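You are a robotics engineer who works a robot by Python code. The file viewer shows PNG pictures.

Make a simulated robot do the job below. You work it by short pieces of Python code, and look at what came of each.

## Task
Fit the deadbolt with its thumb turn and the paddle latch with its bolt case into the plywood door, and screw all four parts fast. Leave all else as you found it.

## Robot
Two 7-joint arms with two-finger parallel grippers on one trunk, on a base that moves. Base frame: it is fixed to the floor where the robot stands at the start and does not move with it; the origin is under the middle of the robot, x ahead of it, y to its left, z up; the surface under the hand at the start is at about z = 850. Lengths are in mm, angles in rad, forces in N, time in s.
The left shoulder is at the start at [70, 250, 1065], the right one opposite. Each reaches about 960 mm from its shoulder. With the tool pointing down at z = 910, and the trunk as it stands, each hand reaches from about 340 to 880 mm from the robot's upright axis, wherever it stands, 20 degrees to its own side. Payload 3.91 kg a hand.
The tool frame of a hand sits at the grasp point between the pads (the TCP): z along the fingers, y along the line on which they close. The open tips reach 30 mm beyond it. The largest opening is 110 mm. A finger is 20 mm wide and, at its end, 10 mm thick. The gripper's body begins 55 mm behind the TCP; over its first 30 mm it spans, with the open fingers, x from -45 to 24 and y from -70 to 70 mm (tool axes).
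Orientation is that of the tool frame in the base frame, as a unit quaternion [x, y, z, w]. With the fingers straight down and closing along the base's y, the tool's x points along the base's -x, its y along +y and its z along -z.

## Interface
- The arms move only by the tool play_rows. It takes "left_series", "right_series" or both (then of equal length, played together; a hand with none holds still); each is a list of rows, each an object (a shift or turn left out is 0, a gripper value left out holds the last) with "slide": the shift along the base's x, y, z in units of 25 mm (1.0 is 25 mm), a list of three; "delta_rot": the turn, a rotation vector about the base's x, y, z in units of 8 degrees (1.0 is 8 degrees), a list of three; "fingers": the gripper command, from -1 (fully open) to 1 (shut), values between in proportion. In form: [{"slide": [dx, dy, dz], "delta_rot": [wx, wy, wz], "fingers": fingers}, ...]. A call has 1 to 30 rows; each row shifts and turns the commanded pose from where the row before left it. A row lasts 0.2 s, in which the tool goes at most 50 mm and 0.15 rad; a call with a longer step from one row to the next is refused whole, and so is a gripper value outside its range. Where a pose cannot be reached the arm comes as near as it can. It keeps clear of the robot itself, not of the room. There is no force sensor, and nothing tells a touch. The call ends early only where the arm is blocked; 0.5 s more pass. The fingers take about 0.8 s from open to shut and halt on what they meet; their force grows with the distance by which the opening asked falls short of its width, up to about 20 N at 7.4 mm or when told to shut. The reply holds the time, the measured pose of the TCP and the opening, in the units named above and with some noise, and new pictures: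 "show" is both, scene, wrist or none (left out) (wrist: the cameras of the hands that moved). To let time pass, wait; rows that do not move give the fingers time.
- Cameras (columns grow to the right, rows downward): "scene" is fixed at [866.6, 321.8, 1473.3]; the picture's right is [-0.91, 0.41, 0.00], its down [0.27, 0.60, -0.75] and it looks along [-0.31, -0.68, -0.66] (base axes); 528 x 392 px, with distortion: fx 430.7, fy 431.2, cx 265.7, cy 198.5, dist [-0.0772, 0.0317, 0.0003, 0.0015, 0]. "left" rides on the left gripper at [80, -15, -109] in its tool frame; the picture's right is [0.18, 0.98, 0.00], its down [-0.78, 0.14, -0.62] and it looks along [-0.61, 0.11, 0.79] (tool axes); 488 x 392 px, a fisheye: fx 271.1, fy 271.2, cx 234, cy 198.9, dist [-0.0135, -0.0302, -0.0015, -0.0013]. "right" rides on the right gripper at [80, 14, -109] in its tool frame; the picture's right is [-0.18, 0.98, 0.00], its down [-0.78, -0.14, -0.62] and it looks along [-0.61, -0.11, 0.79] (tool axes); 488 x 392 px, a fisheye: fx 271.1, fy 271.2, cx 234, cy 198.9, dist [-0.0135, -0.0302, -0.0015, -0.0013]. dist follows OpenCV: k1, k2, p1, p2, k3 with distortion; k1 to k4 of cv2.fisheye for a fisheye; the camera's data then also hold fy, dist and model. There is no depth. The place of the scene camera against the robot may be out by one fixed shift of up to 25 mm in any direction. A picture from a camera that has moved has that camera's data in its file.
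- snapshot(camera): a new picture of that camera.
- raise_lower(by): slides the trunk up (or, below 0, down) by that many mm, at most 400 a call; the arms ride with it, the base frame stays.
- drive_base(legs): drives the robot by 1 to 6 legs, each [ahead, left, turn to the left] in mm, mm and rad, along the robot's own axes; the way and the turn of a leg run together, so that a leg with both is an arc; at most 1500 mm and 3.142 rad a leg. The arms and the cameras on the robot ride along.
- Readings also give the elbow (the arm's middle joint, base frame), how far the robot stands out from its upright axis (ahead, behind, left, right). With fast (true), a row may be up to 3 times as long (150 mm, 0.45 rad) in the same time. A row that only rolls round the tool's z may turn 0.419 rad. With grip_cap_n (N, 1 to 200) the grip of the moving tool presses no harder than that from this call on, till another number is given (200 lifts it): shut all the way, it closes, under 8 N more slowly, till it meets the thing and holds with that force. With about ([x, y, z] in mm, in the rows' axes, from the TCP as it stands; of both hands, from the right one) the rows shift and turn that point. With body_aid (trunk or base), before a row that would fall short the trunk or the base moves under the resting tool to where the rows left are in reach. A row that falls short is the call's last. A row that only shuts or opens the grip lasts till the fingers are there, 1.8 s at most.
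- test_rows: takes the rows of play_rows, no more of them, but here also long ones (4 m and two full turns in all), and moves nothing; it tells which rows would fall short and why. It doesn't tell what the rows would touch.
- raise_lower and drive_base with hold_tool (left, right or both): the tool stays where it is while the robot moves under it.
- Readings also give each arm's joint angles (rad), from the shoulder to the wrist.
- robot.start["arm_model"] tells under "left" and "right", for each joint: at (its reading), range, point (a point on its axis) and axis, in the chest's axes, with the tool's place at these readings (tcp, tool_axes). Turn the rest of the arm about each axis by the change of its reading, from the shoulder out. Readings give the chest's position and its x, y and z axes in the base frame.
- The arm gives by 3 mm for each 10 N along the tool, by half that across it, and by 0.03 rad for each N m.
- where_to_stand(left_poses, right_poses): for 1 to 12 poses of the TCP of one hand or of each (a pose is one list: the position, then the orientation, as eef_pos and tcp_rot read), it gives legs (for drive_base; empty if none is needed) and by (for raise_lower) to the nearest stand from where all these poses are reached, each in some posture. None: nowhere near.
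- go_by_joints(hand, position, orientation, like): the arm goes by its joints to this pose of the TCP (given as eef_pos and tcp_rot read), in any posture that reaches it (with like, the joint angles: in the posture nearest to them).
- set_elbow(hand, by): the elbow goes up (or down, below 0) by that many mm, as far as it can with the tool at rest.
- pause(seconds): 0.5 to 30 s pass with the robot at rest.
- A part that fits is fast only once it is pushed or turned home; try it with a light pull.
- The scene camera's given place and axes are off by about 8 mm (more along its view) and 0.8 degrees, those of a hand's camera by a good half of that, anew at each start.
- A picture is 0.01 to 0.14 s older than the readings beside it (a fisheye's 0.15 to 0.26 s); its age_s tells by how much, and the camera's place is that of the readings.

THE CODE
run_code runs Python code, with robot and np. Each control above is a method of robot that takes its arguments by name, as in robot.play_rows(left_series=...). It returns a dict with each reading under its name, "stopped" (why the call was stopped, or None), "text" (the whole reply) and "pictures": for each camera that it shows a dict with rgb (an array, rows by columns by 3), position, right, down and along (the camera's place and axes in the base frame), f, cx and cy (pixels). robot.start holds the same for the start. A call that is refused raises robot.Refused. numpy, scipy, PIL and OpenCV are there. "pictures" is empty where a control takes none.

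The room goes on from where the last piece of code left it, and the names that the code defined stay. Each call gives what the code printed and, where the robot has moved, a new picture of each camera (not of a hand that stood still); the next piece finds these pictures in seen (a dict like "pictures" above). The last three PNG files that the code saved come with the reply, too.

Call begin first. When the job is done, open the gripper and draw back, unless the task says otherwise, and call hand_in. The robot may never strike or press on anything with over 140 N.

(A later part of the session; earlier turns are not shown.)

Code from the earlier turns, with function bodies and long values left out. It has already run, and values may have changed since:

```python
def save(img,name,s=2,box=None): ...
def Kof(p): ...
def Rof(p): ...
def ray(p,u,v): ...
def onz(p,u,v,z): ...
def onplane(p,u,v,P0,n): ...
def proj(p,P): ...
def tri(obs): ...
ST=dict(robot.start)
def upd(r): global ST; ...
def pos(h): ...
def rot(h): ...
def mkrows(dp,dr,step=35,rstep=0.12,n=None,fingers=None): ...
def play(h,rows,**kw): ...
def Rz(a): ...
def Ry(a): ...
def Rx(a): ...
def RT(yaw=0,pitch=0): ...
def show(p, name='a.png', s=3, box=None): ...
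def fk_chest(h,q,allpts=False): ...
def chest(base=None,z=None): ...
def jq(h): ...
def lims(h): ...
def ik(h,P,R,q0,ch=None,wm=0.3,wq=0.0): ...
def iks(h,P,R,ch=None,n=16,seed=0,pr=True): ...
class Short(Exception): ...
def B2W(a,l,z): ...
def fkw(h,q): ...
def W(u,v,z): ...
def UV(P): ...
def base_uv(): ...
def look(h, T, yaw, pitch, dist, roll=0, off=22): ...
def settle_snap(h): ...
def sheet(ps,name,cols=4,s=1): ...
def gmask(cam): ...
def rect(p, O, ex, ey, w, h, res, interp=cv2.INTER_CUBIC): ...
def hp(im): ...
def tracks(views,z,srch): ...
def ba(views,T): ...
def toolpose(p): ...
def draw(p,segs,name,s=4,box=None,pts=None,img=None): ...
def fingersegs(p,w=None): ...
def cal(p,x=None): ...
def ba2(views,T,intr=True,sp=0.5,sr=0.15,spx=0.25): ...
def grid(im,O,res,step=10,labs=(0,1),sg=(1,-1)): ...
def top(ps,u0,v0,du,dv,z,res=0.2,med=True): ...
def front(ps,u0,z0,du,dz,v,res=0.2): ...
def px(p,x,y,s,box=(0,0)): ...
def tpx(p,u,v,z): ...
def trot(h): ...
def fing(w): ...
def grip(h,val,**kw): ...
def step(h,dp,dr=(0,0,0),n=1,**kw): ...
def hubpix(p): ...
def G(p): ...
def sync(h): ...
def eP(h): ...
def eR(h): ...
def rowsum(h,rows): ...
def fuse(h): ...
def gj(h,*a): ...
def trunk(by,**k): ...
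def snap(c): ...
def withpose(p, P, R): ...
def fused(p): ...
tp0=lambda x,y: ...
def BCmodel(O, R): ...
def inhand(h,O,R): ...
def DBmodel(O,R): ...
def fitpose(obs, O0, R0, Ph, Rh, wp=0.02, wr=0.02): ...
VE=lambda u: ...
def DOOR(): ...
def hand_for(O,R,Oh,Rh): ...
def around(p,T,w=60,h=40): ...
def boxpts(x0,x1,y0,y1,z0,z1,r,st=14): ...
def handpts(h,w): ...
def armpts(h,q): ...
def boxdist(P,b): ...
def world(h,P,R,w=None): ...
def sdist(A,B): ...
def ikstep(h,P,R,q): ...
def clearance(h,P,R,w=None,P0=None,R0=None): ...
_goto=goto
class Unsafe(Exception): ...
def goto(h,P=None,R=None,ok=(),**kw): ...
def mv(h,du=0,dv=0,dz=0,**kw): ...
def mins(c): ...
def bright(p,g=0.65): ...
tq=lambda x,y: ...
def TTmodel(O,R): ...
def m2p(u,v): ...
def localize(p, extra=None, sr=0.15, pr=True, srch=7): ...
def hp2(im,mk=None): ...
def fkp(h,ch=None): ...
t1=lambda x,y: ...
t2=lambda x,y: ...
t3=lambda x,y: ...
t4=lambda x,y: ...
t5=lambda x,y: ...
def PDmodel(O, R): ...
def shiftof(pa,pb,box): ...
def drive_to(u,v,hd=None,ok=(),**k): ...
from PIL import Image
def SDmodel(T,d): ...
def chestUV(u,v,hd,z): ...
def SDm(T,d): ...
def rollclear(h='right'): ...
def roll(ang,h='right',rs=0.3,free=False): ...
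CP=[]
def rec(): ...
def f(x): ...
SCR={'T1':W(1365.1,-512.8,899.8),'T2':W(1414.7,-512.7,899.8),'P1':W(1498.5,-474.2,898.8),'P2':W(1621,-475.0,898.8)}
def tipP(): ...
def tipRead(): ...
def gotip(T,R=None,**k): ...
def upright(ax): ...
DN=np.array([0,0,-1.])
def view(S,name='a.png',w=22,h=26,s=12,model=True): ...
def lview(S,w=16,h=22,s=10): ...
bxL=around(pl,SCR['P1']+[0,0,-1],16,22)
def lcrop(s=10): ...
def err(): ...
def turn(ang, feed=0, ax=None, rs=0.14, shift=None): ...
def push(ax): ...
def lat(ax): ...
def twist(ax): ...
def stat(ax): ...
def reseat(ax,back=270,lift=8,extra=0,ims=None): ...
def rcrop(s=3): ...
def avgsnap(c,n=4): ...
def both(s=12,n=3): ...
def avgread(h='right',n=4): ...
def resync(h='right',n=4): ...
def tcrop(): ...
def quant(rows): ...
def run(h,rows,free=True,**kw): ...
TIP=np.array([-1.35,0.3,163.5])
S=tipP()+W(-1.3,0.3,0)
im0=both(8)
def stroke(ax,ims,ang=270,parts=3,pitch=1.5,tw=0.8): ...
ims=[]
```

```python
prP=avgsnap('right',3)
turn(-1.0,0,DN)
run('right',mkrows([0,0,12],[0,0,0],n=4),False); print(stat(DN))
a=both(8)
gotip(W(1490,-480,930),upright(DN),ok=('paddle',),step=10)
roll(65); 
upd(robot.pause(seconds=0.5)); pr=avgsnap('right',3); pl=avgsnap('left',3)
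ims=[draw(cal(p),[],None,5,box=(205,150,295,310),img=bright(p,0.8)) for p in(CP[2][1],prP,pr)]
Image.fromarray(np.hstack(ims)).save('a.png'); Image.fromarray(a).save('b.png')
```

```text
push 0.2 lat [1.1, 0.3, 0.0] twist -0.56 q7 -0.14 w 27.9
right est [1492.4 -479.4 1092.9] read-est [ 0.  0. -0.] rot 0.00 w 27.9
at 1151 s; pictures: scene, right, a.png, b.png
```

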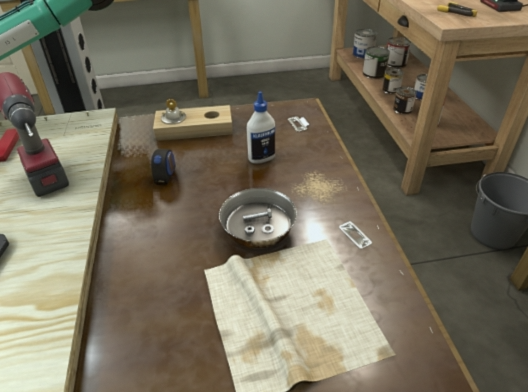

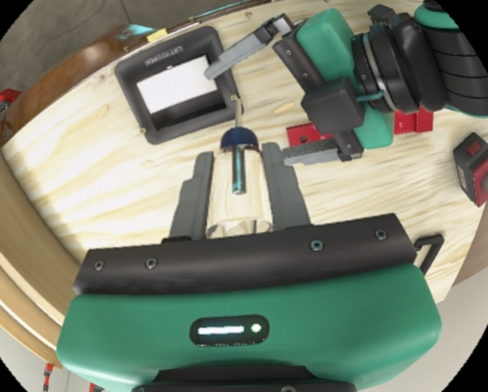

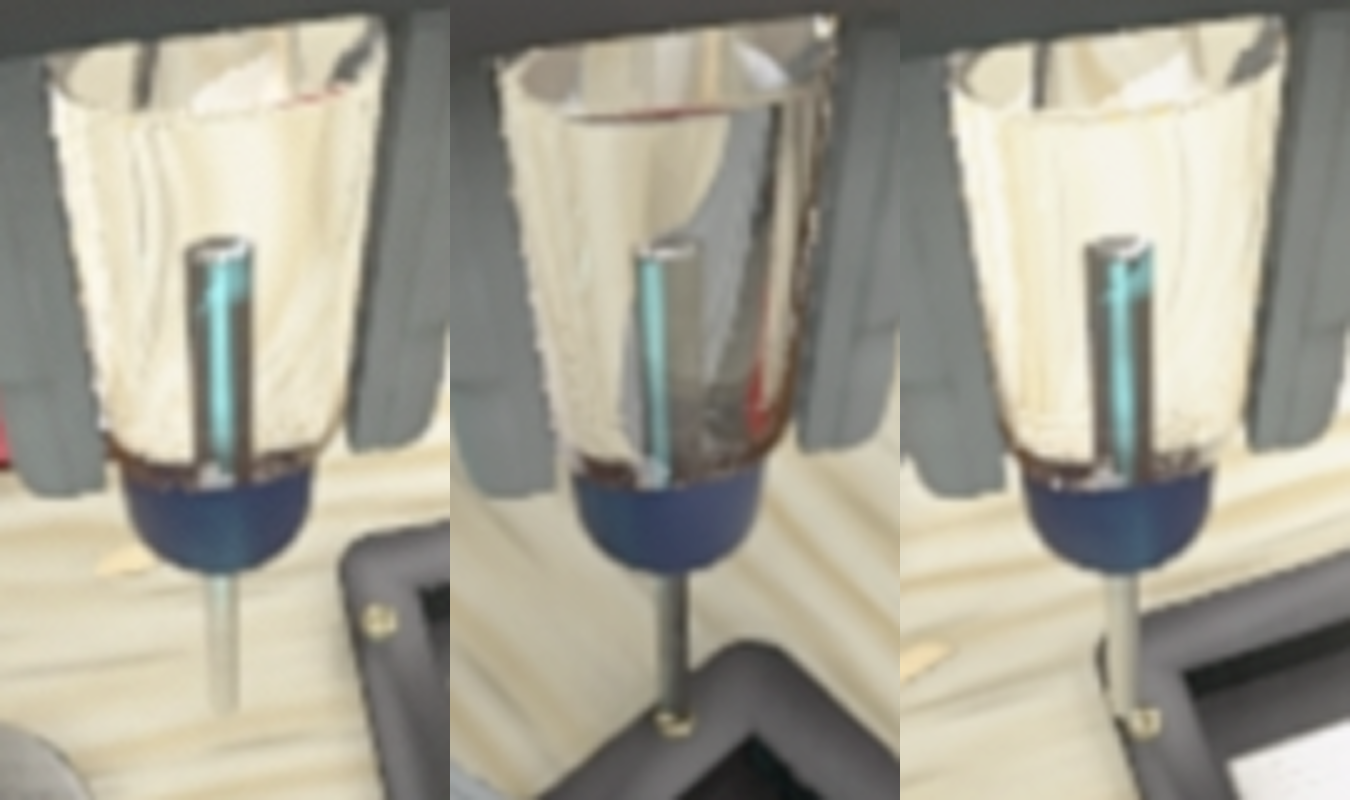

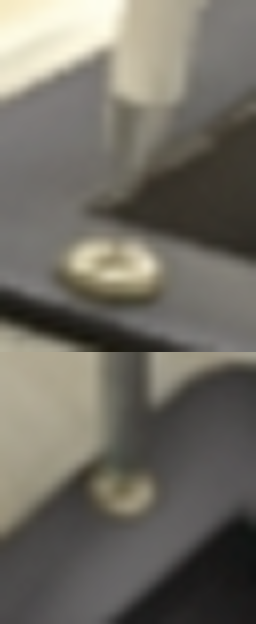

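```python
roll(-65-90); resync(n=6)
S=W(1497.8,-473.0,892)
gotip(S+[0,0,3],upright(DN),ok=('paddle','door'),free=False,quiet=True); print(stat(DN))
ims=[lcrop(8)]
turn(-4,0,DN); turn(4,0,DN); print('base',stat(DN))
run('right',mkrows([0,0,-9.0],[0,0,0],n=4),False); print('seated',stat(DN),UV(tipP())); ims.append(lcrop(8))
for i in range(8):
    turn(5,0,DN); print(stat(DN))
    if i%2==1: ims.append(lcrop(8))
    if twist(DN)>2 or np.linalg.norm(lat(DN))>3.5: break
Image.fromarray(np.hstack(ims)).save('a.png')
```

```text
resync [-0.85, -1.31, 0.13] [-0.05, 0.2, -0.12]
push 1.3 lat [-0.1, 1.9, 0.0] twist 0.51 q7 -1.72 w 27.9
base push 0.2 lat [-1.0, 0.4, 0.0] twist 0.51 q7 -1.72 w 27.9
seated push 5.7 lat [-0.8, 1.5, 0.0] twist 0.51 q7 -1.73 w 27.9 [1497.7 -473.   886. ]
push 5.7 lat [-0.8, 1.2, 0.0] twist 0.64 q7 -1.64 w 27.9
push 5.7 lat [-0.8, 1.5, 0.0] twist 0.69 q7 -1.56 w 27.9
push 5.8 lat [-0.6, 0.7, 0.0] twist 0.84 q7 -1.47 w 27.9
push 5.9 lat [-2.0, 1.0, 0.0] twist 0.90 q7 -1.39 w 27.9
push 6.2 lat [-1.6, 1.0, 0.0] twist 1.35 q7 -1.30 w 27.9
push 6.2 lat [-1.5, 1.1, 0.0] twist 1.25 q7 -1.22 w 27.9
push 6.2 lat [-2.1, 1.0, 0.0] twist 1.64 q7 -1.14 w 27.9
push 5.2 lat [-1.3, 1.4, 0.0] twist 1.69 q7 -1.05 w 27.9
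at 1168 s; pictures: scene, right, a.png
```

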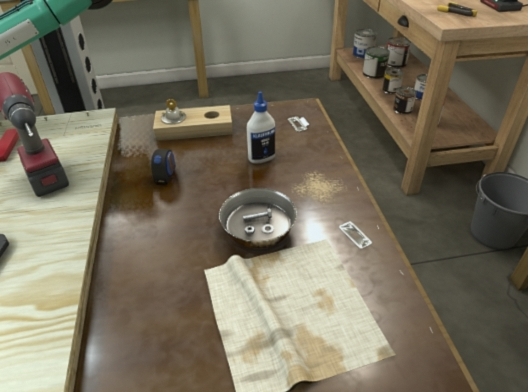

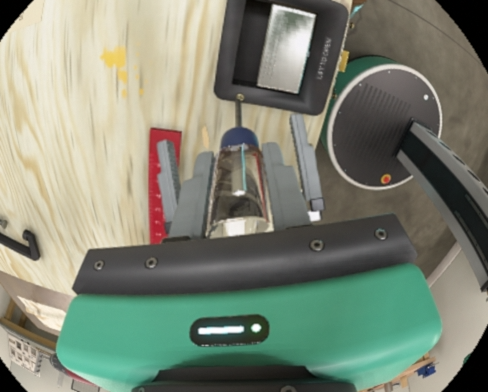

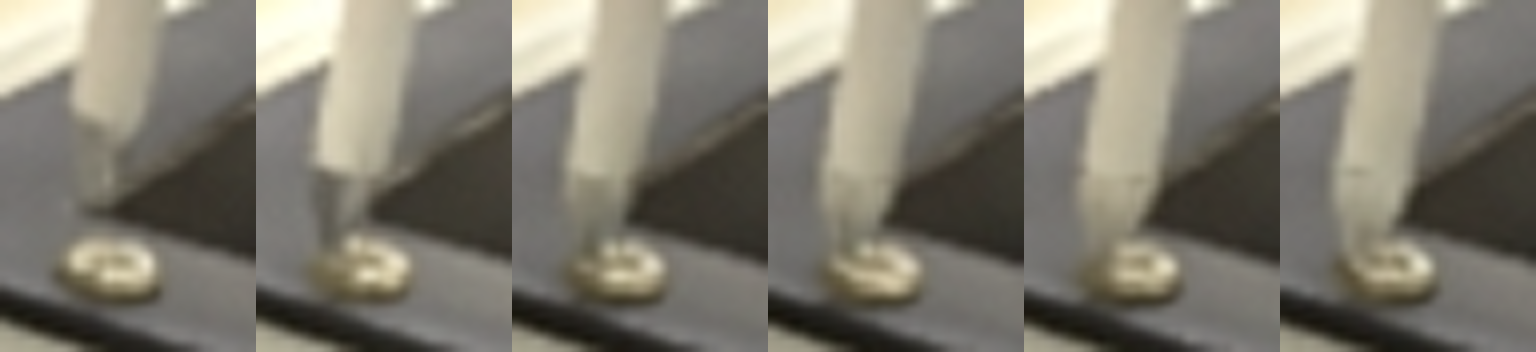

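```python
run('right',mkrows([0,0,9],[0,0,0],n=4),False); print(stat(DN))
ims=[both(8)]
for i in range(8):
    turn(5,0,DN); print(stat(DN))
ims.append(both(8))
Image.fromarray(np.hstack(ims)).save('a.png')
```

```text
push 0.6 lat [-0.0, -1.1, 0.0] twist 0.54 q7 -1.03 w 27.9
push 0.4 lat [-0.2, -1.2, 0.0] twist 0.48 q7 -0.94 w 27.9
push -0.3 lat [-1.5, 0.4, 0.0] twist 0.65 q7 -0.86 w 27.9
push 0.2 lat [-1.2, -0.1, 0.0] twist 0.23 q7 -0.77 w 27.9
push 0.8 lat [-1.1, 0.9, 0.0] twist 0.22 q7 -0.68 w 27.9
push -0.7 lat [-0.1, 1.4, 0.0] twist 0.33 q7 -0.59 w 27.9
push -1.7 lat [0.5, 0.9, 0.0] twist 0.36 q7 -0.51 w 27.9
push -1.6 lat [0.4, 0.2, 0.0] twist 0.34 q7 -0.42 w 27.9
push -0.2 lat [0.1, -1.0, 0.0] twist 0.51 q7 -0.34 w 27.9
at 1175 s; pictures: scene, right, a.png
```

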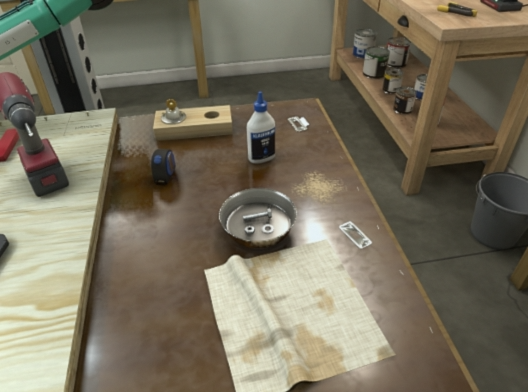

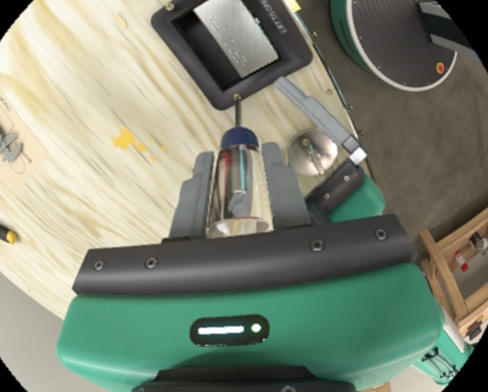

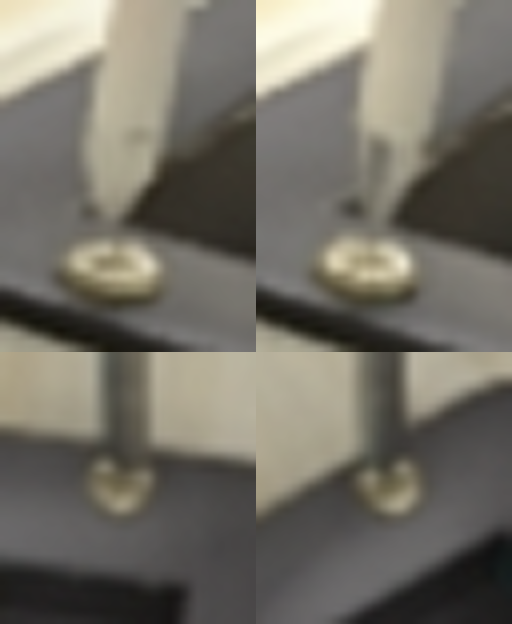

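```python
def setq7(q7=-2.45):
    roll(np.degrees(q7-jq('right')[6]),rs=0.35,free=True)
def tipview(S,name='a.png'):
    global bxL
    bxL=around(snap('left'),S+eR('right').apply([0,0,1.0]),16,22)
    im=both(12); 
    if name: Image.fromarray(im).save(name)
    return im
gotip(tipP()+[0,0,35],ok=('paddle','door'),step=12)
S=SCR['P2']+W(-0.5,0.6,0)
print(mins(clearance('right',S+[0,0,30+163.5],eR('right'))))
gotip(S+[0,0,30],upright(DN),step=25); setq7()
P,R=look('left',S,28,56,185,off=15)
print(mins(clearance('left',P,R)))
goto('left',P,R,step=20); print(jq('left').round(2),jq('right').round(2),UV(ST['right_elbow']))
gotip(S+[0,0,5],upright(DN),step=8,ok=('paddle',)); print(rollclear(),stat(DN))
tipview(S);
```

```text
right est [1499.2 -473.5 1093.4] read-est [ 0.1 -0.3 -0.2] rot 0.14 w 27.9
{'hands': 38, 'door': 43, 'arm-clamp': 56, 'paddle': 30}
right est [1622.2 -475.1 1093. ] read-est [ 0.3 -0.4  0.6] rot 0.14 w 27.9
{'hands': 37, 'door': 37, 'square': 52, 'thumb': 9, 'paddle': 39}
left est [1578.7 -480.   964.4] read-est [ 0.3 -0.2 -0. ] rot 0.13 w 109.9
[ 1.   0.  -1.5  1.2  0.7 -0.5  0.4] [ 1.4  0.7 -1.5  1.4  1.5 -1.6 -2.5] [1824.4 -787.8 1295.9]
right est [1619.8 -473.5 1067.4] read-est [-0.5 -0.5  0.1] rot 0.16 w 27.9
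{'hands': 37, 'table': 54, 'door': 18, 'paddle': 5} push 0.1 lat [-0.4, -0.2, 0.0] twist -0.11 q7 -2.45 w 27.9
at 1183 s; pictures: scene, right, left, a.png
```

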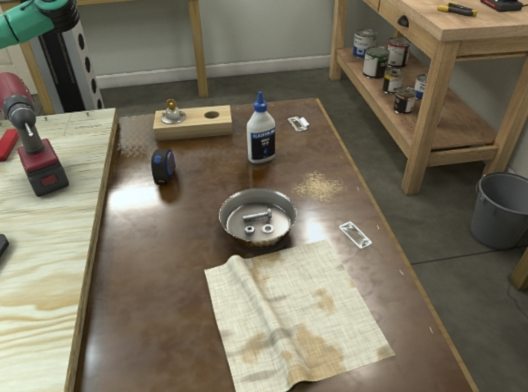

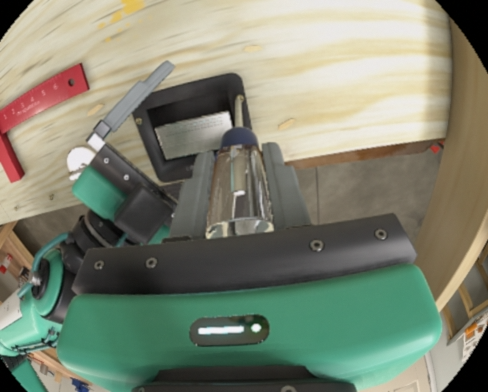

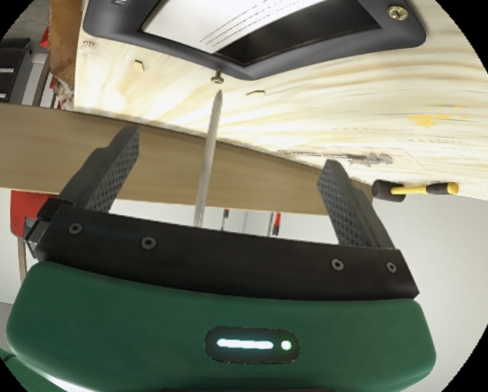

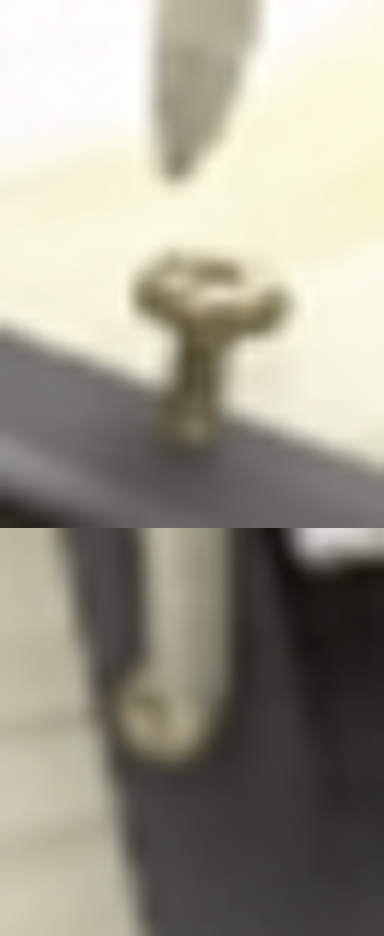

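```python
def fix(lx,rx,ax):
    # lx: screw minus tip along left picture's right (mm), rx: along right picture's right
    pl=cal(snap('left')); T=tipP(); v=T-pl['position']; a=np.cross(ax,v); a/=np.linalg.norm(a)
    if a@(-pl['right'])<0: a=-a
    pr=cal(snap('right')); v=T-pr['position']; b=np.cross(ax,v); b/=np.linalg.norm(b)
    if b@(-pr['right'])<0: b=-b
    d=np.linalg.solve(np.array([a,b,ax]),[lx,rx,0]); print('fix',np.round(UV(d),2).tolist(),'cond %.2f'%abs(a@b))
    run('right',mkrows(d,[0,0,0],n=1),False)
fix(3.1,-2.25,DN)
im=both(12); Image.fromarray(im).save('a.png'); print(stat(DN),UV(tipP()))
```

```text
fix [1.82, -2.55, -0.0] cond 0.61
push 0.4 lat [1.1, 1.7, 0.0] twist -0.11 q7 -2.45 w 27.9 [1621.9 -476.9  903.9]
at 1184 s; pictures: scene, right, a.png
```

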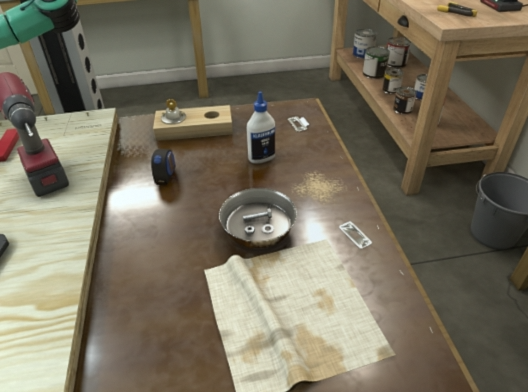

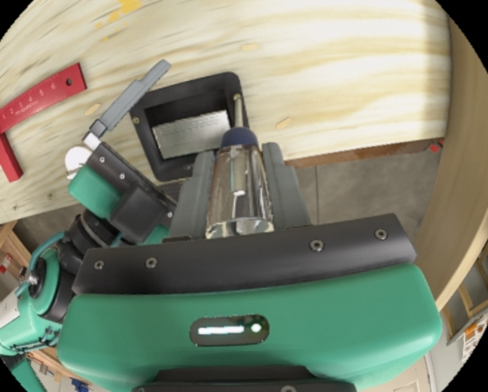

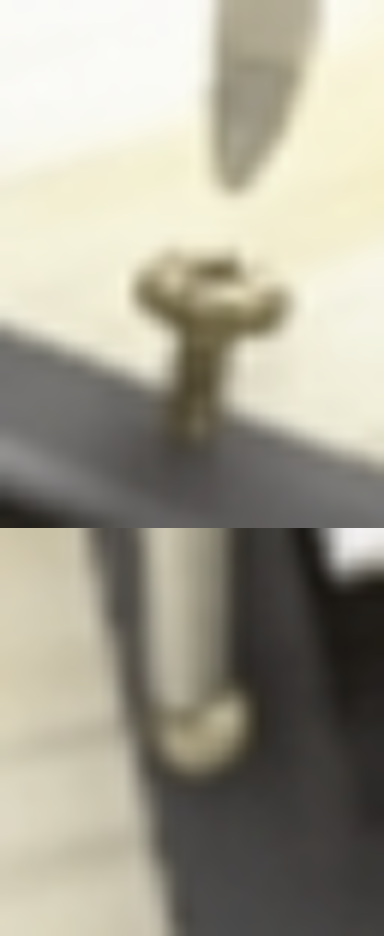

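```python
TW=[]
def engage(ax,d):
    run('right',mkrows(ax*(d-4),[0,0,0],n=3),False); run('right',mkrows(ax*4,[0,0,0],n=3),False); print('seated',stat(ax),UV(tipP()))
def stroke2(ax,ims,parts=3,pitch=1.75,lim=0.85,ang=270):
    out=[]; res='ok'
    for i in range(parts):
        turn(ang/parts,pitch*ang/parts/360,ax); t=twist(ax); out.append('%.1f/%.1f/%.2f'%(push(ax),np.linalg.norm(lat(ax)),t))
        base=np.median(TW) if len(TW)>=3 else 0.3
        if t>base+lim: res='tight'; break
        TW.append(t)
        if np.linalg.norm(lat(ax))>4 or push(ax)>6.5: res='odd'; break
    print('  ',res,' '.join(out),'q7 %.2f'%jq('right')[6]); ims.append(lcrop(8)); return res
def showims(ims,name='a.png',cols=7):
    ims=list(ims)
    if len(ims)>cols:
        while len(ims)%cols: ims.append(np.zeros_like(ims[0]))
        im=np.vstack([np.hstack(ims[i:i+cols]) for i in range(0,len(ims),cols)])
    else: im=np.hstack(ims)
    Image.fromarray(im).save(name)
def strokes(ax,n,first=False,parts=3,ims=None,**k):
    ims=[] if ims is None else ims
    for j in range(n):
        if not(first and j==0): reseat(ax,ims=ims,lift=9,back=np.degrees(jq('right')[6]+2.45))
        res=stroke2(ax,ims,parts,**k)
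        if res!='ok': break
    showims(ims); return res
fix(0,0.5,DN)
engage(DN,9.6); TW=[]
strokes(DN,4,first=True,ims=[lcrop(8)])
```

```text
fix [-0.57, -0.28, -0.0] cond 0.61
seated push 3.4 lat [-0.9, 2.0, 0.0] twist -0.11 q7 -2.45 w 27.9 [1621.4 -477.2  894.3]
   ok 2.6/1.2/-0.07 3.0/2.8/-0.34 3.5/2.4/0.07 q7 2.24
   ok 2.4/2.3/-0.15 3.5/3.4/-0.31 3.1/2.6/-0.46 q7 2.26
   ok 3.3/2.9/-0.54 4.0/2.3/-0.21 3.3/1.9/-0.29 q7 2.26
   ok 3.5/2.4/-0.37 4.4/3.3/-0.45 3.3/2.4/-0.24 q7 2.26
at 1241 s; pictures: scene, right, a.png
```

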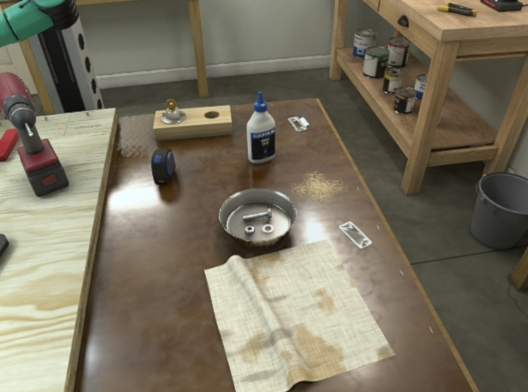

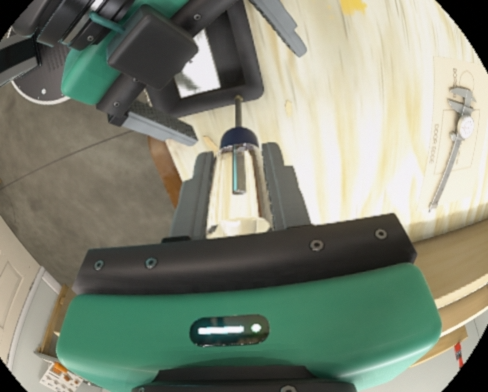

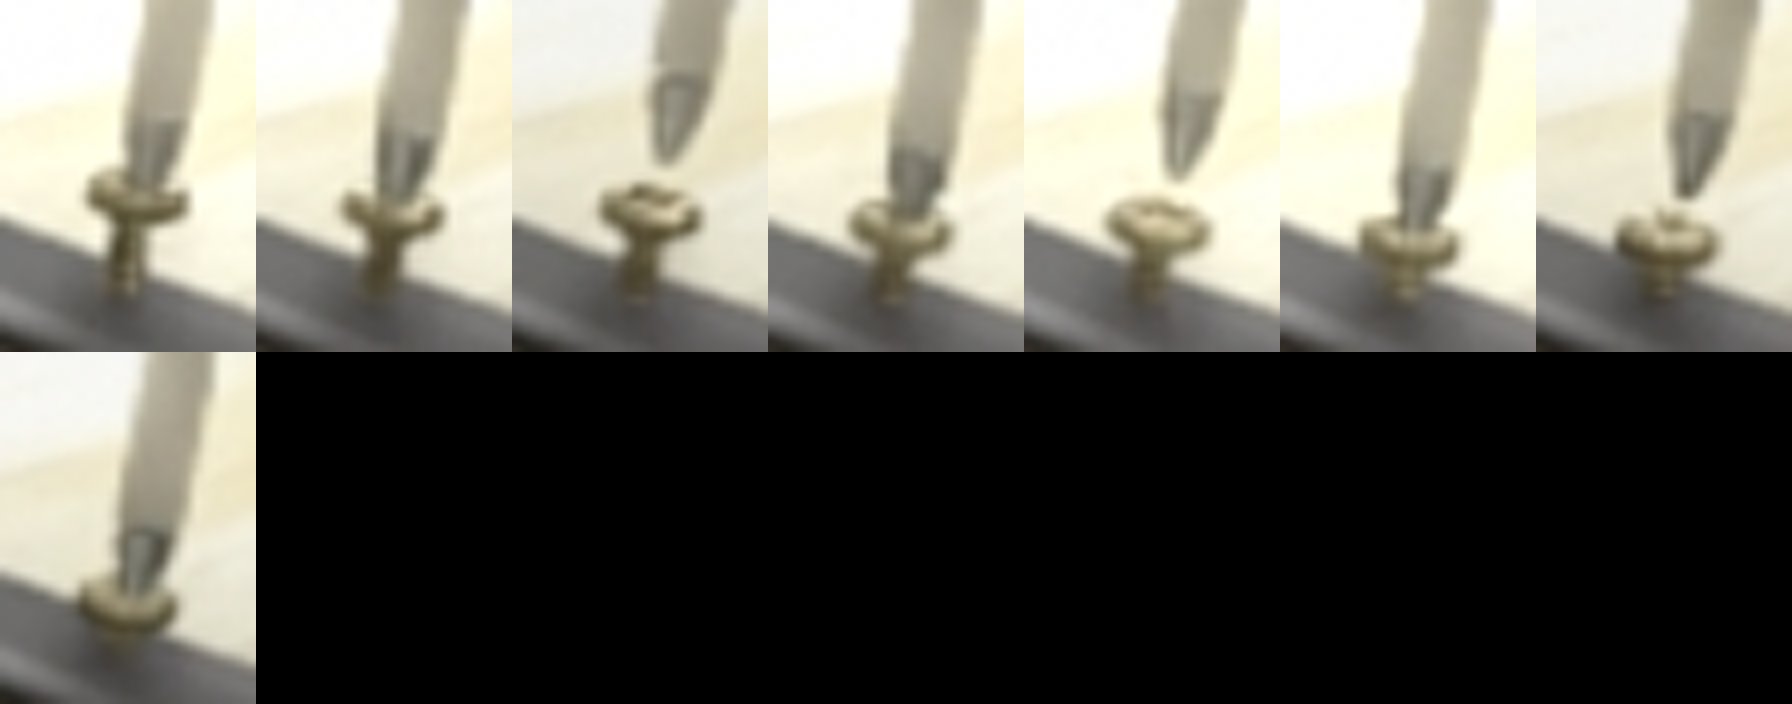

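```python
turn(0.01,-0.3,DN,shift=W(-0.33,0.62,0))
strokes(DN,3,parts=12,pitch=1.65)
print(stat(DN),UV(tipP()))
```

```text
ok 3.0/2.5/-0.35 3.0/3.2/-0.55 3.4/3.3/-0.46 3.5/2.0/-0.39 3.6/2.2/-0.85 2.7/1.6/-0.29 2.8/1.5/-0.50 3.6/1.0/-0.78 2.6/1.5/-0.17 2.6/1.8/-0.30 3.2/0.5/-0.32 3.2/0.9/-0.37 q7 2.26
   ok 3.3/1.4/-0.40 3.3/1.5/-0.38 3.3/1.3/-0.40 3.3/1.0/-0.56 4.7/2.2/-0.79 4.3/2.7/-0.30 3.6/1.6/-0.69 3.6/1.6/-0.31 2.8/2.0/-0.37 3.8/1.6/-0.58 3.2/1.8/-0.27 3.6/0.5/-0.76 q7 2.27
   ok 4.1/0.5/-0.58 3.8/2.2/-0.67 3.4/1.8/-0.24 3.3/1.4/-0.74 3.4/3.5/-0.86 3.5/3.1/-0.31 3.8/2.4/-0.46 3.4/1.4/-0.39 3.7/2.2/-0.44 3.7/2.2/-0.42 3.0/1.0/-0.33 4.0/1.3/-0.37 q7 2.26
push 4.0 lat [0.4, 1.3, 0.0] twist -0.60 q7 2.27 w 27.9 [1620.9 -476.4  886.2]
at 1301 s; pictures: scene, right, a.png
```

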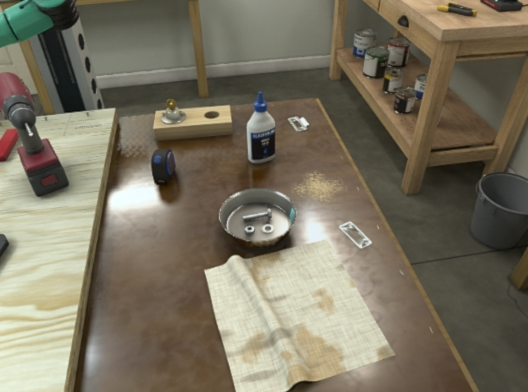

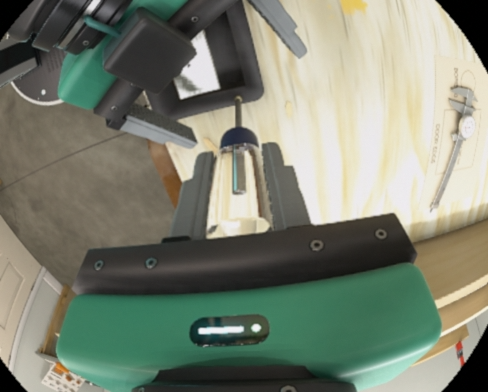

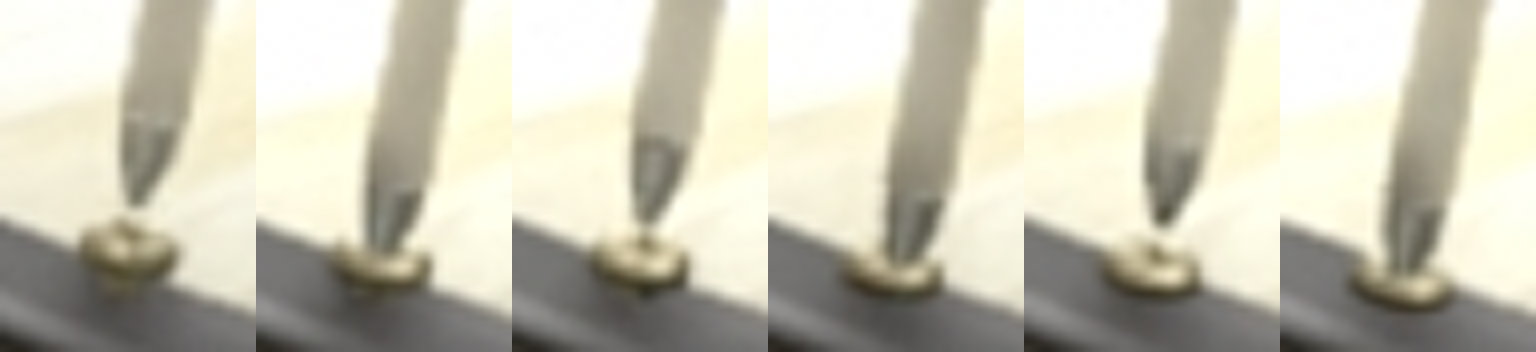

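```python
pA=avgsnap('left',3)
res=strokes(DN,1,parts=12,pitch=1.2)
print(stat(DN),UV(tipP()))
pB=avgsnap('left',3)
Image.fromarray(np.hstack([draw(cal(p),[],None,4,box=(170,250,410,392),img=bright(p,0.9)) for p in(pA,pB)])).save('b.png')
```

```text
ok 3.2/1.7/-0.23 3.2/2.3/-0.36 3.8/1.2/-1.10 3.9/0.9/-0.32 3.2/2.0/0.06 2.7/1.4/0.20 2.8/1.6/0.13 2.9/1.2/-0.87 4.0/0.4/0.02 4.1/1.1/0.25 4.2/1.2/-0.73 4.8/2.0/-0.07 q7 2.25
push 4.8 lat [0.0, 2.1, 0.0] twist -0.19 q7 2.25 w 27.9 [1620.8 -476.3  885. ]
at 1320 s; pictures: scene, a.png, b.png
```

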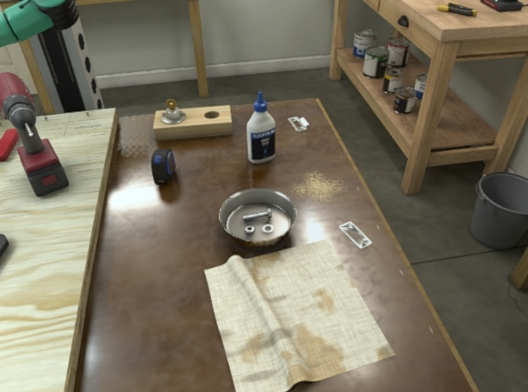

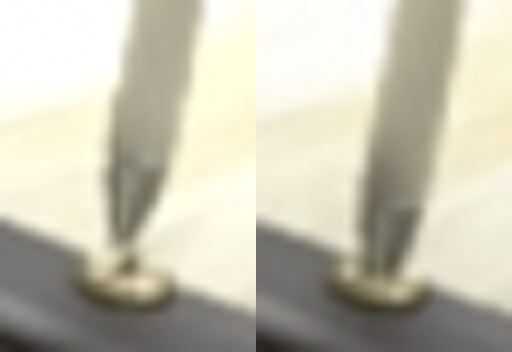

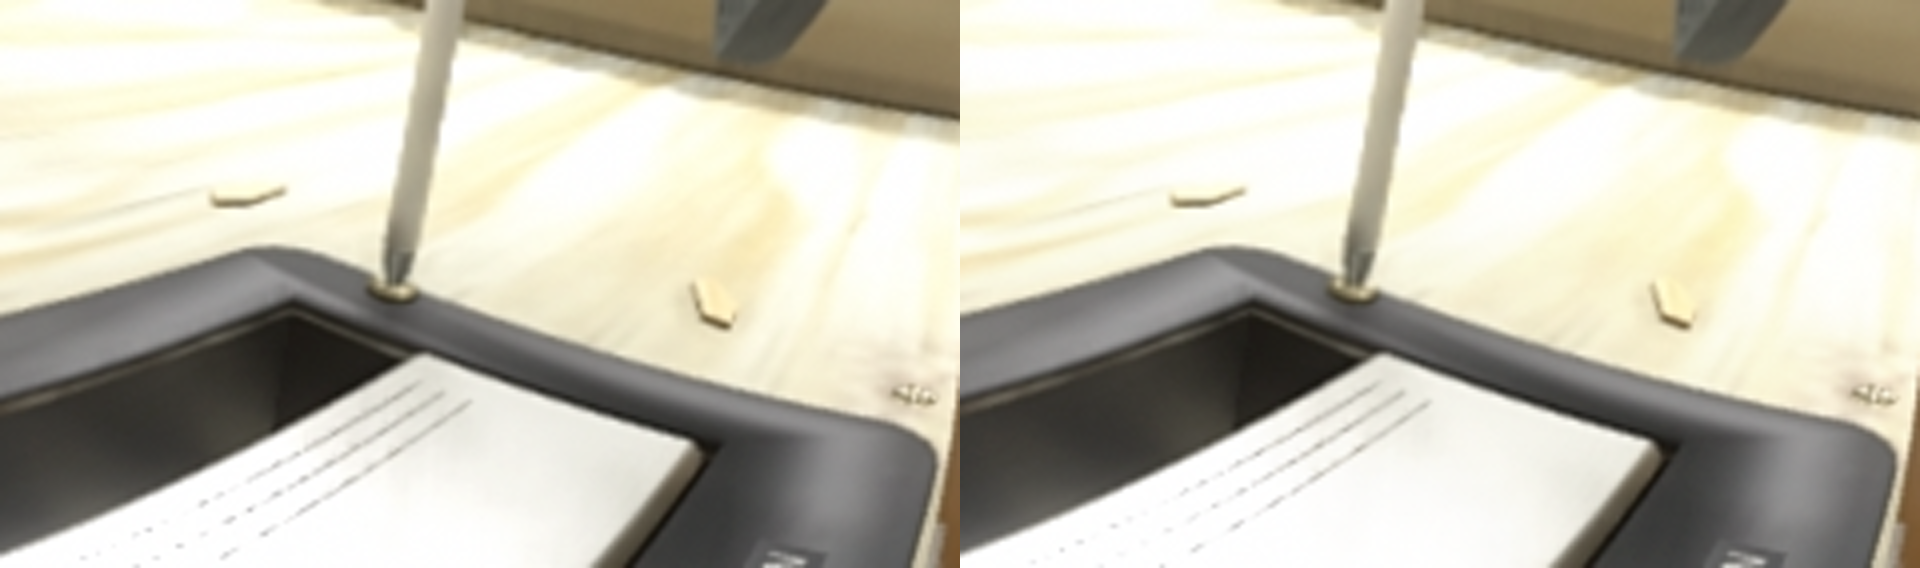

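```python
def snug(ax,extra=1.5,lim=1.25,nmax=10,step=7):
    T=tipP(); ims=[]
    run('right',mkrows(-ax*10,[0,0,0],n=2),False)
    roll(-np.degrees(jq('right')[6]+1.0)//90*90-8,rs=0.35)
    _goto('right',T-ax*9-eR('right').apply(TIP),eR('right'),quiet=True,free=False)
    fr=[]
    for i in range(2): turn(4,0,ax); fr.append(twist(ax))
    p0=push(ax); ims.append(lcrop(8)); fr=np.mean(fr)
    run('right',mkrows(ax*(9+extra),[0,0,0],n=5),False); print('free twist %.2f push0 %.1f'%(fr,p0),stat(ax)); ims.append(lcrop(8)); out=[]; mx=0
    for i in range(nmax):
        turn(step,0,ax); t=twist(ax)-fr; out.append('%.1f/%.2f'%(push(ax)-p0,t)); mx=max(mx,t)
        if t>lim or t<mx-0.55: break
    print(' '.join(out)); ims.append(lcrop(8))
    turn(-3,0,ax); run('right',mkrows(-ax*(12+extra),[0,0,0],n=4),False); ims.append(lcrop(8)); print(stat(ax))
    showims(ims); return mx
snug(DN,extra=1.0)
```

```text
free twist -1.35 push0 -0.8 push 5.8 lat [-0.6, 1.2, 0.0] twist -1.19 q7 -2.42 w 27.9
6.6/0.76 6.6/0.45 6.2/0.93 6.2/1.19 6.2/1.37
push 0.9 lat [-1.1, 0.7, 0.0] twist -1.30 q7 -1.85 w 27.9
at 1334 s; pictures: scene, right, a.png
```

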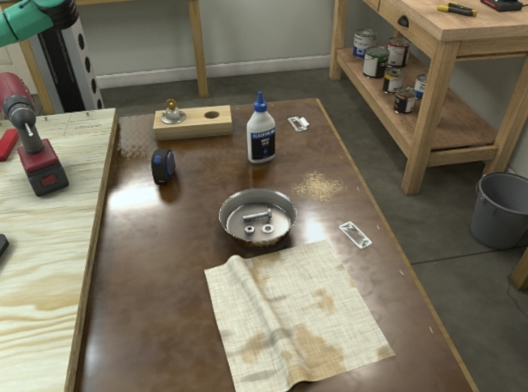

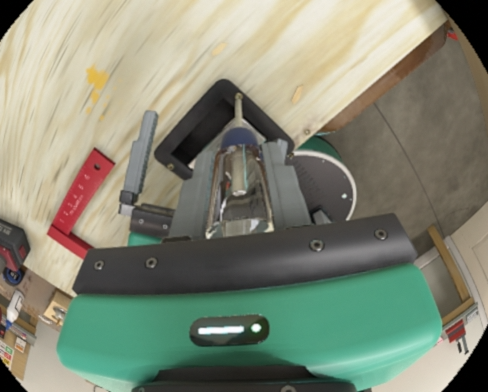

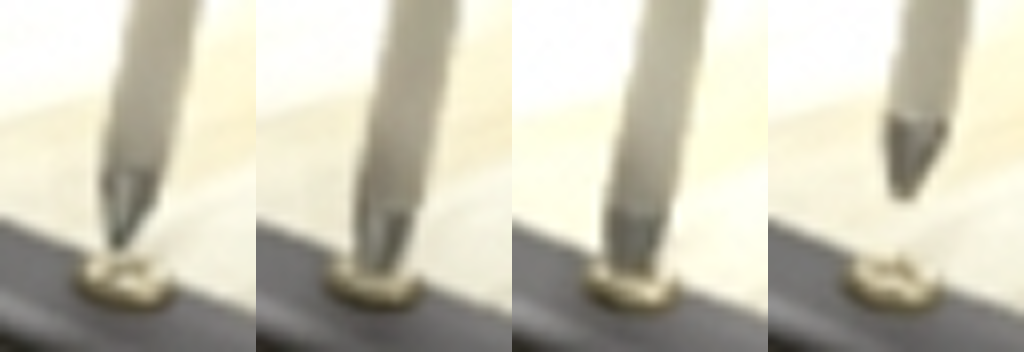

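```python
gotip(tipP()+[0,0,45],ok=('paddle','door'),step=15); sync('right')
S=SCR['T2']
P,R=look('left',S,42,54,180,off=15)
goto('left',eP('left')+W(-40,-20,25),eR('left'),step=20)
print(mins(clearance('left',P+[0,0,20],R)))
goto('left',P+[0,0,20],R,step=25)
goto('left',P,R,step=25)
gotip(S+[0,0,45],upright(DN),step=25); setq7()
gotip(S+[0,0,22],upright(DN),step=12,ok=('thumb',)); print(rollclear(),stat(DN),jq('left').round(2))
bxL=around(snap('left'),S+[0,0,8],22,32)
Image.fromarray(lcrop(12)).save('b.png')
prx=avgsnap('right',3); draw(cal(prx),[],'a.png',12,box=(220,270,280,330),img=bright(prx,0.85));
```

```text
right est [1622.  -474.6 1105.4] read-est [ 0.  0. -0.] rot 0.00 w 27.9
left est [1538.7 -499.9  989.5] read-est [0.1 0.2 0.1] rot 0.07 w 109.9
{'door': 64, 'thumb': 46, 'paddle': 63}
left est [1379.9 -524.   985.2] read-est [-0.2 -0.3  0.1] rot 0.07 w 109.9
left est [1380.5 -523.5  965. ] read-est [ 0.4 -0.   0.1] rot 0.16 w 109.9
right est [1413.2 -511.3 1108.8] read-est [-0.7  0.   0.2] rot 0.05 w 27.9
right est [1414.6 -511.5 1084.6] read-est [ 0.8  0.2 -1.1] rot 0.07 w 27.9
{'hands': 36, 'door': 36, 'thumb': 8} push -1.1 lat [0.7, 0.3, 0.0] twist 0.01 q7 -2.45 w 27.9 [ 0.8  0.5 -1.3  1.8  0.4 -0.8  0.7]
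at 1344 s; pictures: scene, right, left, b.png, a.png
```

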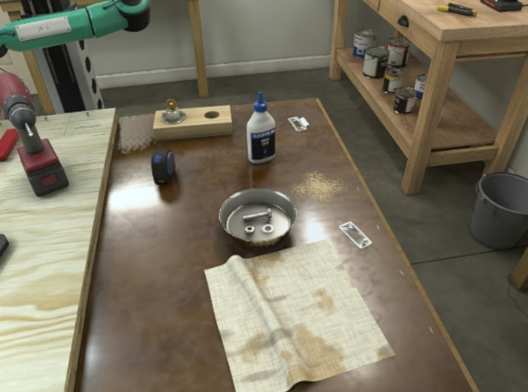

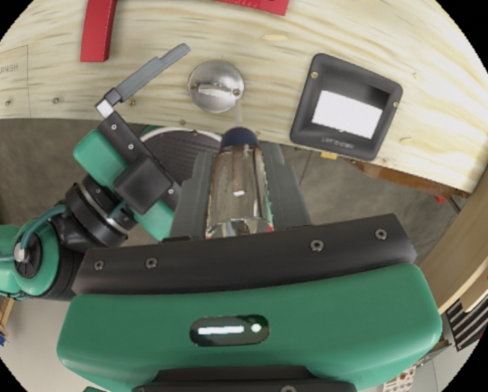

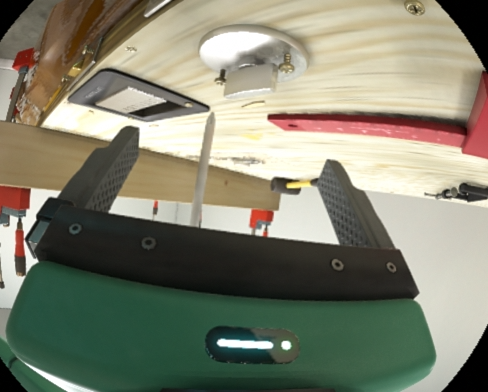

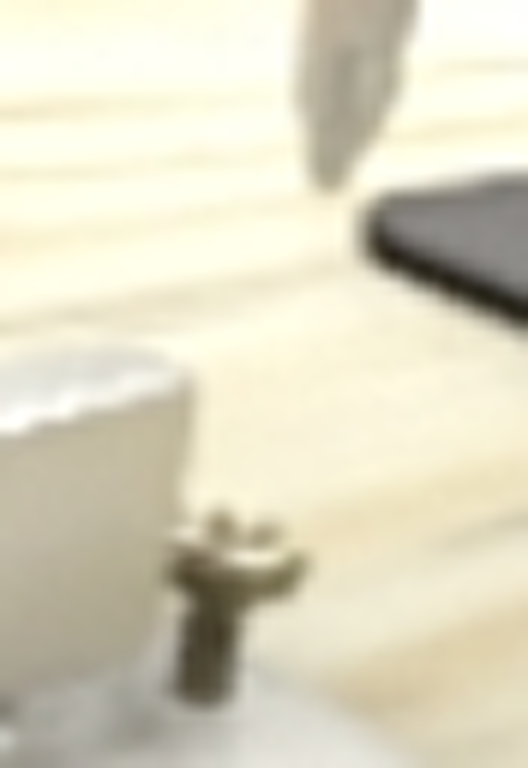

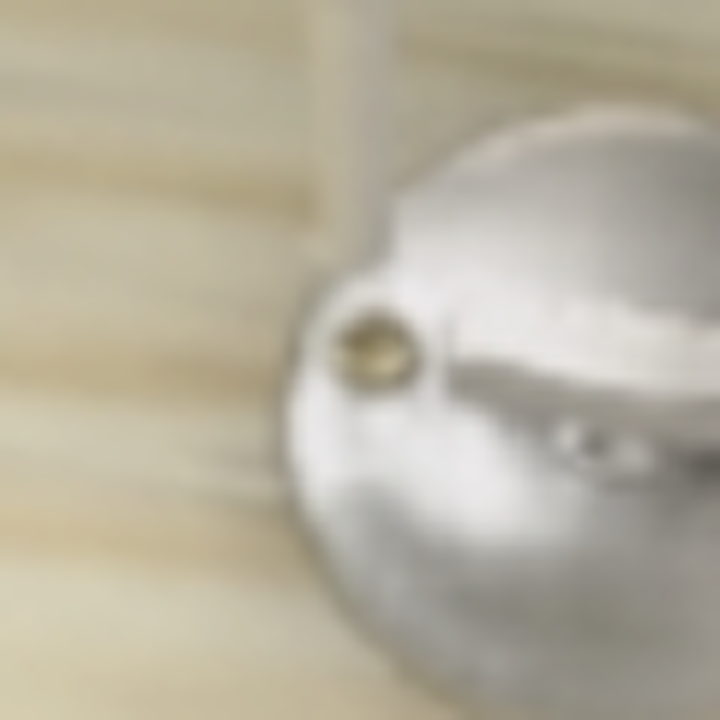

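```python
fix(-1.0,1.6,DN)
run('right',mkrows([0,0,-16],[0,0,0],n=4),False); print(stat(DN))
tipview(S);
```

```text
fix [-1.62, -0.09, -0.0] cond 0.49
push 0.2 lat [0.4, 0.5, 0.0] twist 0.01 q7 -2.45 w 27.9
at 1346 s; pictures: scene, right, a.png
```

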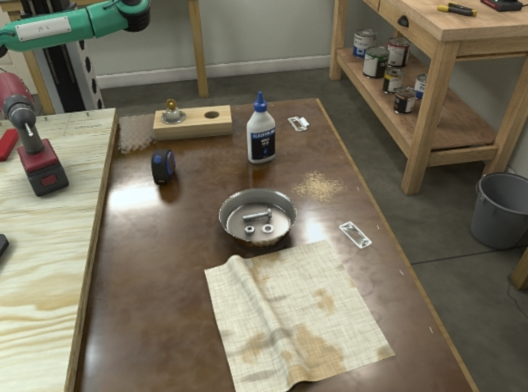

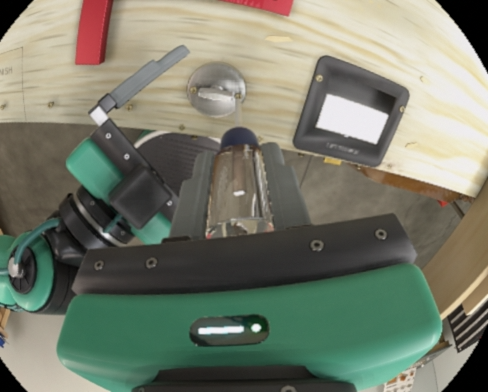

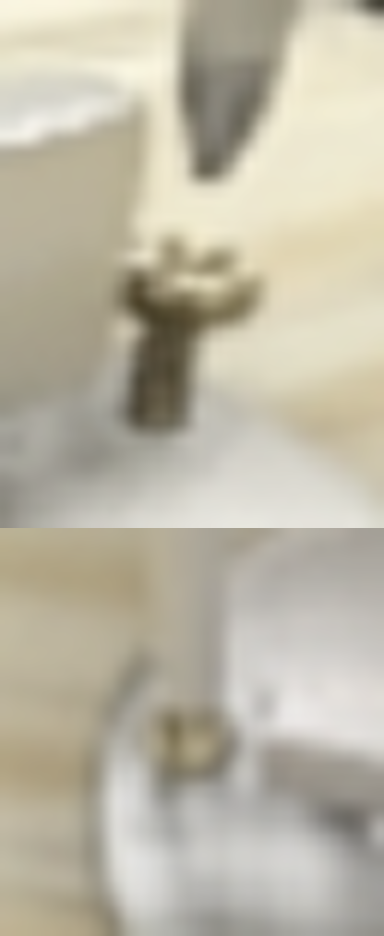

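```python
FREE=[0.0]
def zero(ax,first=False):
    fr=[]
    for i in range(2): turn(3,0,ax); fr.append(twist(ax))
    FREE[0]=np.mean(fr) if first else 0.65*np.mean(fr)+0.35*(FREE[0]-0.1)
def reseat2(ax,ims,lift=10,extra=0,back=None):
    T=tipP(); 
    run('right',mkrows(-ax*lift,[0,0,0],n=2),False)
    roll(-(np.degrees(jq('right')[6]+2.45) if back is None else back)-6,rs=0.35)
    _goto('right',T-ax*(lift-1)-eR('right').apply(TIP),eR('right'),quiet=True,free=False)
    zero(ax); ims.append(lcrop(8))
    run('right',mkrows(ax*(lift-1+extra),[0,0,0],n=4),False)
def stroke3(ax,ims,parts=3,pitch=1.7,lim=1.2,ang=270):
    out=[]; res='ok'
    for i in range(parts):
        turn(ang/parts,pitch*ang/parts/360,ax); t=twist(ax)-FREE[0]; out.append('%.1f/%.1f/%.2f'%(push(ax),np.linalg.norm(lat(ax)),t))
        if t>lim: res='tight'; break
        if np.linalg.norm(lat(ax))>4.5 or push(ax)>7: res='odd'; break
    print('  ',res,'free %.2f |'%FREE[0],' '.join(out),'q7 %.2f'%jq('right')[6]); ims.append(lcrop(8)); return res
def drive(ax,plan,d=None,**k):
    ims=[]
    for j,parts in enumerate(plan):
        if j==0 and d is not None:
            roll(-6); zero(ax,True); engage(ax,d); ims.append(lcrop(8))
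        else: reseat2(ax,ims)
        res=stroke3(ax,ims,parts,**k)
        if res!='ok': break
    showims(ims); print(UV(tipP())); return res
drive(DN,[3,3,3,3,9,9],d=10.8)
```

```text
seated push 3.3 lat [0.3, -1.1, 0.0] twist -0.04 q7 -2.46 w 27.9 [1413.7 -512.6  894.3]
   ok free -0.07 | 4.8/1.1/0.14 3.8/1.3/0.05 4.0/1.1/0.05 q7 2.19
   ok free 0.01 | 3.2/1.3/-0.28 3.5/0.8/-0.22 3.0/0.9/-0.15 q7 2.25
   ok free -0.27 | 4.1/1.0/0.10 3.2/0.7/-0.04 3.0/0.6/0.36 q7 2.25
   ok free -0.39 | 4.5/0.9/0.17 4.1/2.2/0.29 3.0/2.1/0.30 q7 2.26
   ok free -0.47 | 4.3/0.7/0.22 4.7/1.8/0.17 3.2/0.4/0.37 4.4/2.0/0.18 3.4/0.5/0.30 4.7/0.6/0.22 4.6/1.2/0.20 5.0/0.8/-0.06 3.5/1.1/0.39 q7 2.24
   ok free -0.55 | 3.1/1.3/0.08 2.6/1.5/0.23 3.2/1.9/0.10 3.2/1.3/-0.01 3.9/0.7/0.17 3.4/1.7/0.10 3.4/2.0/0.38 3.3/2.1/0.00 3.7/1.3/-0.11 q7 2.26
[1414.1 -512.7  887.7]
at 1445 s; pictures: scene, right, a.png
```

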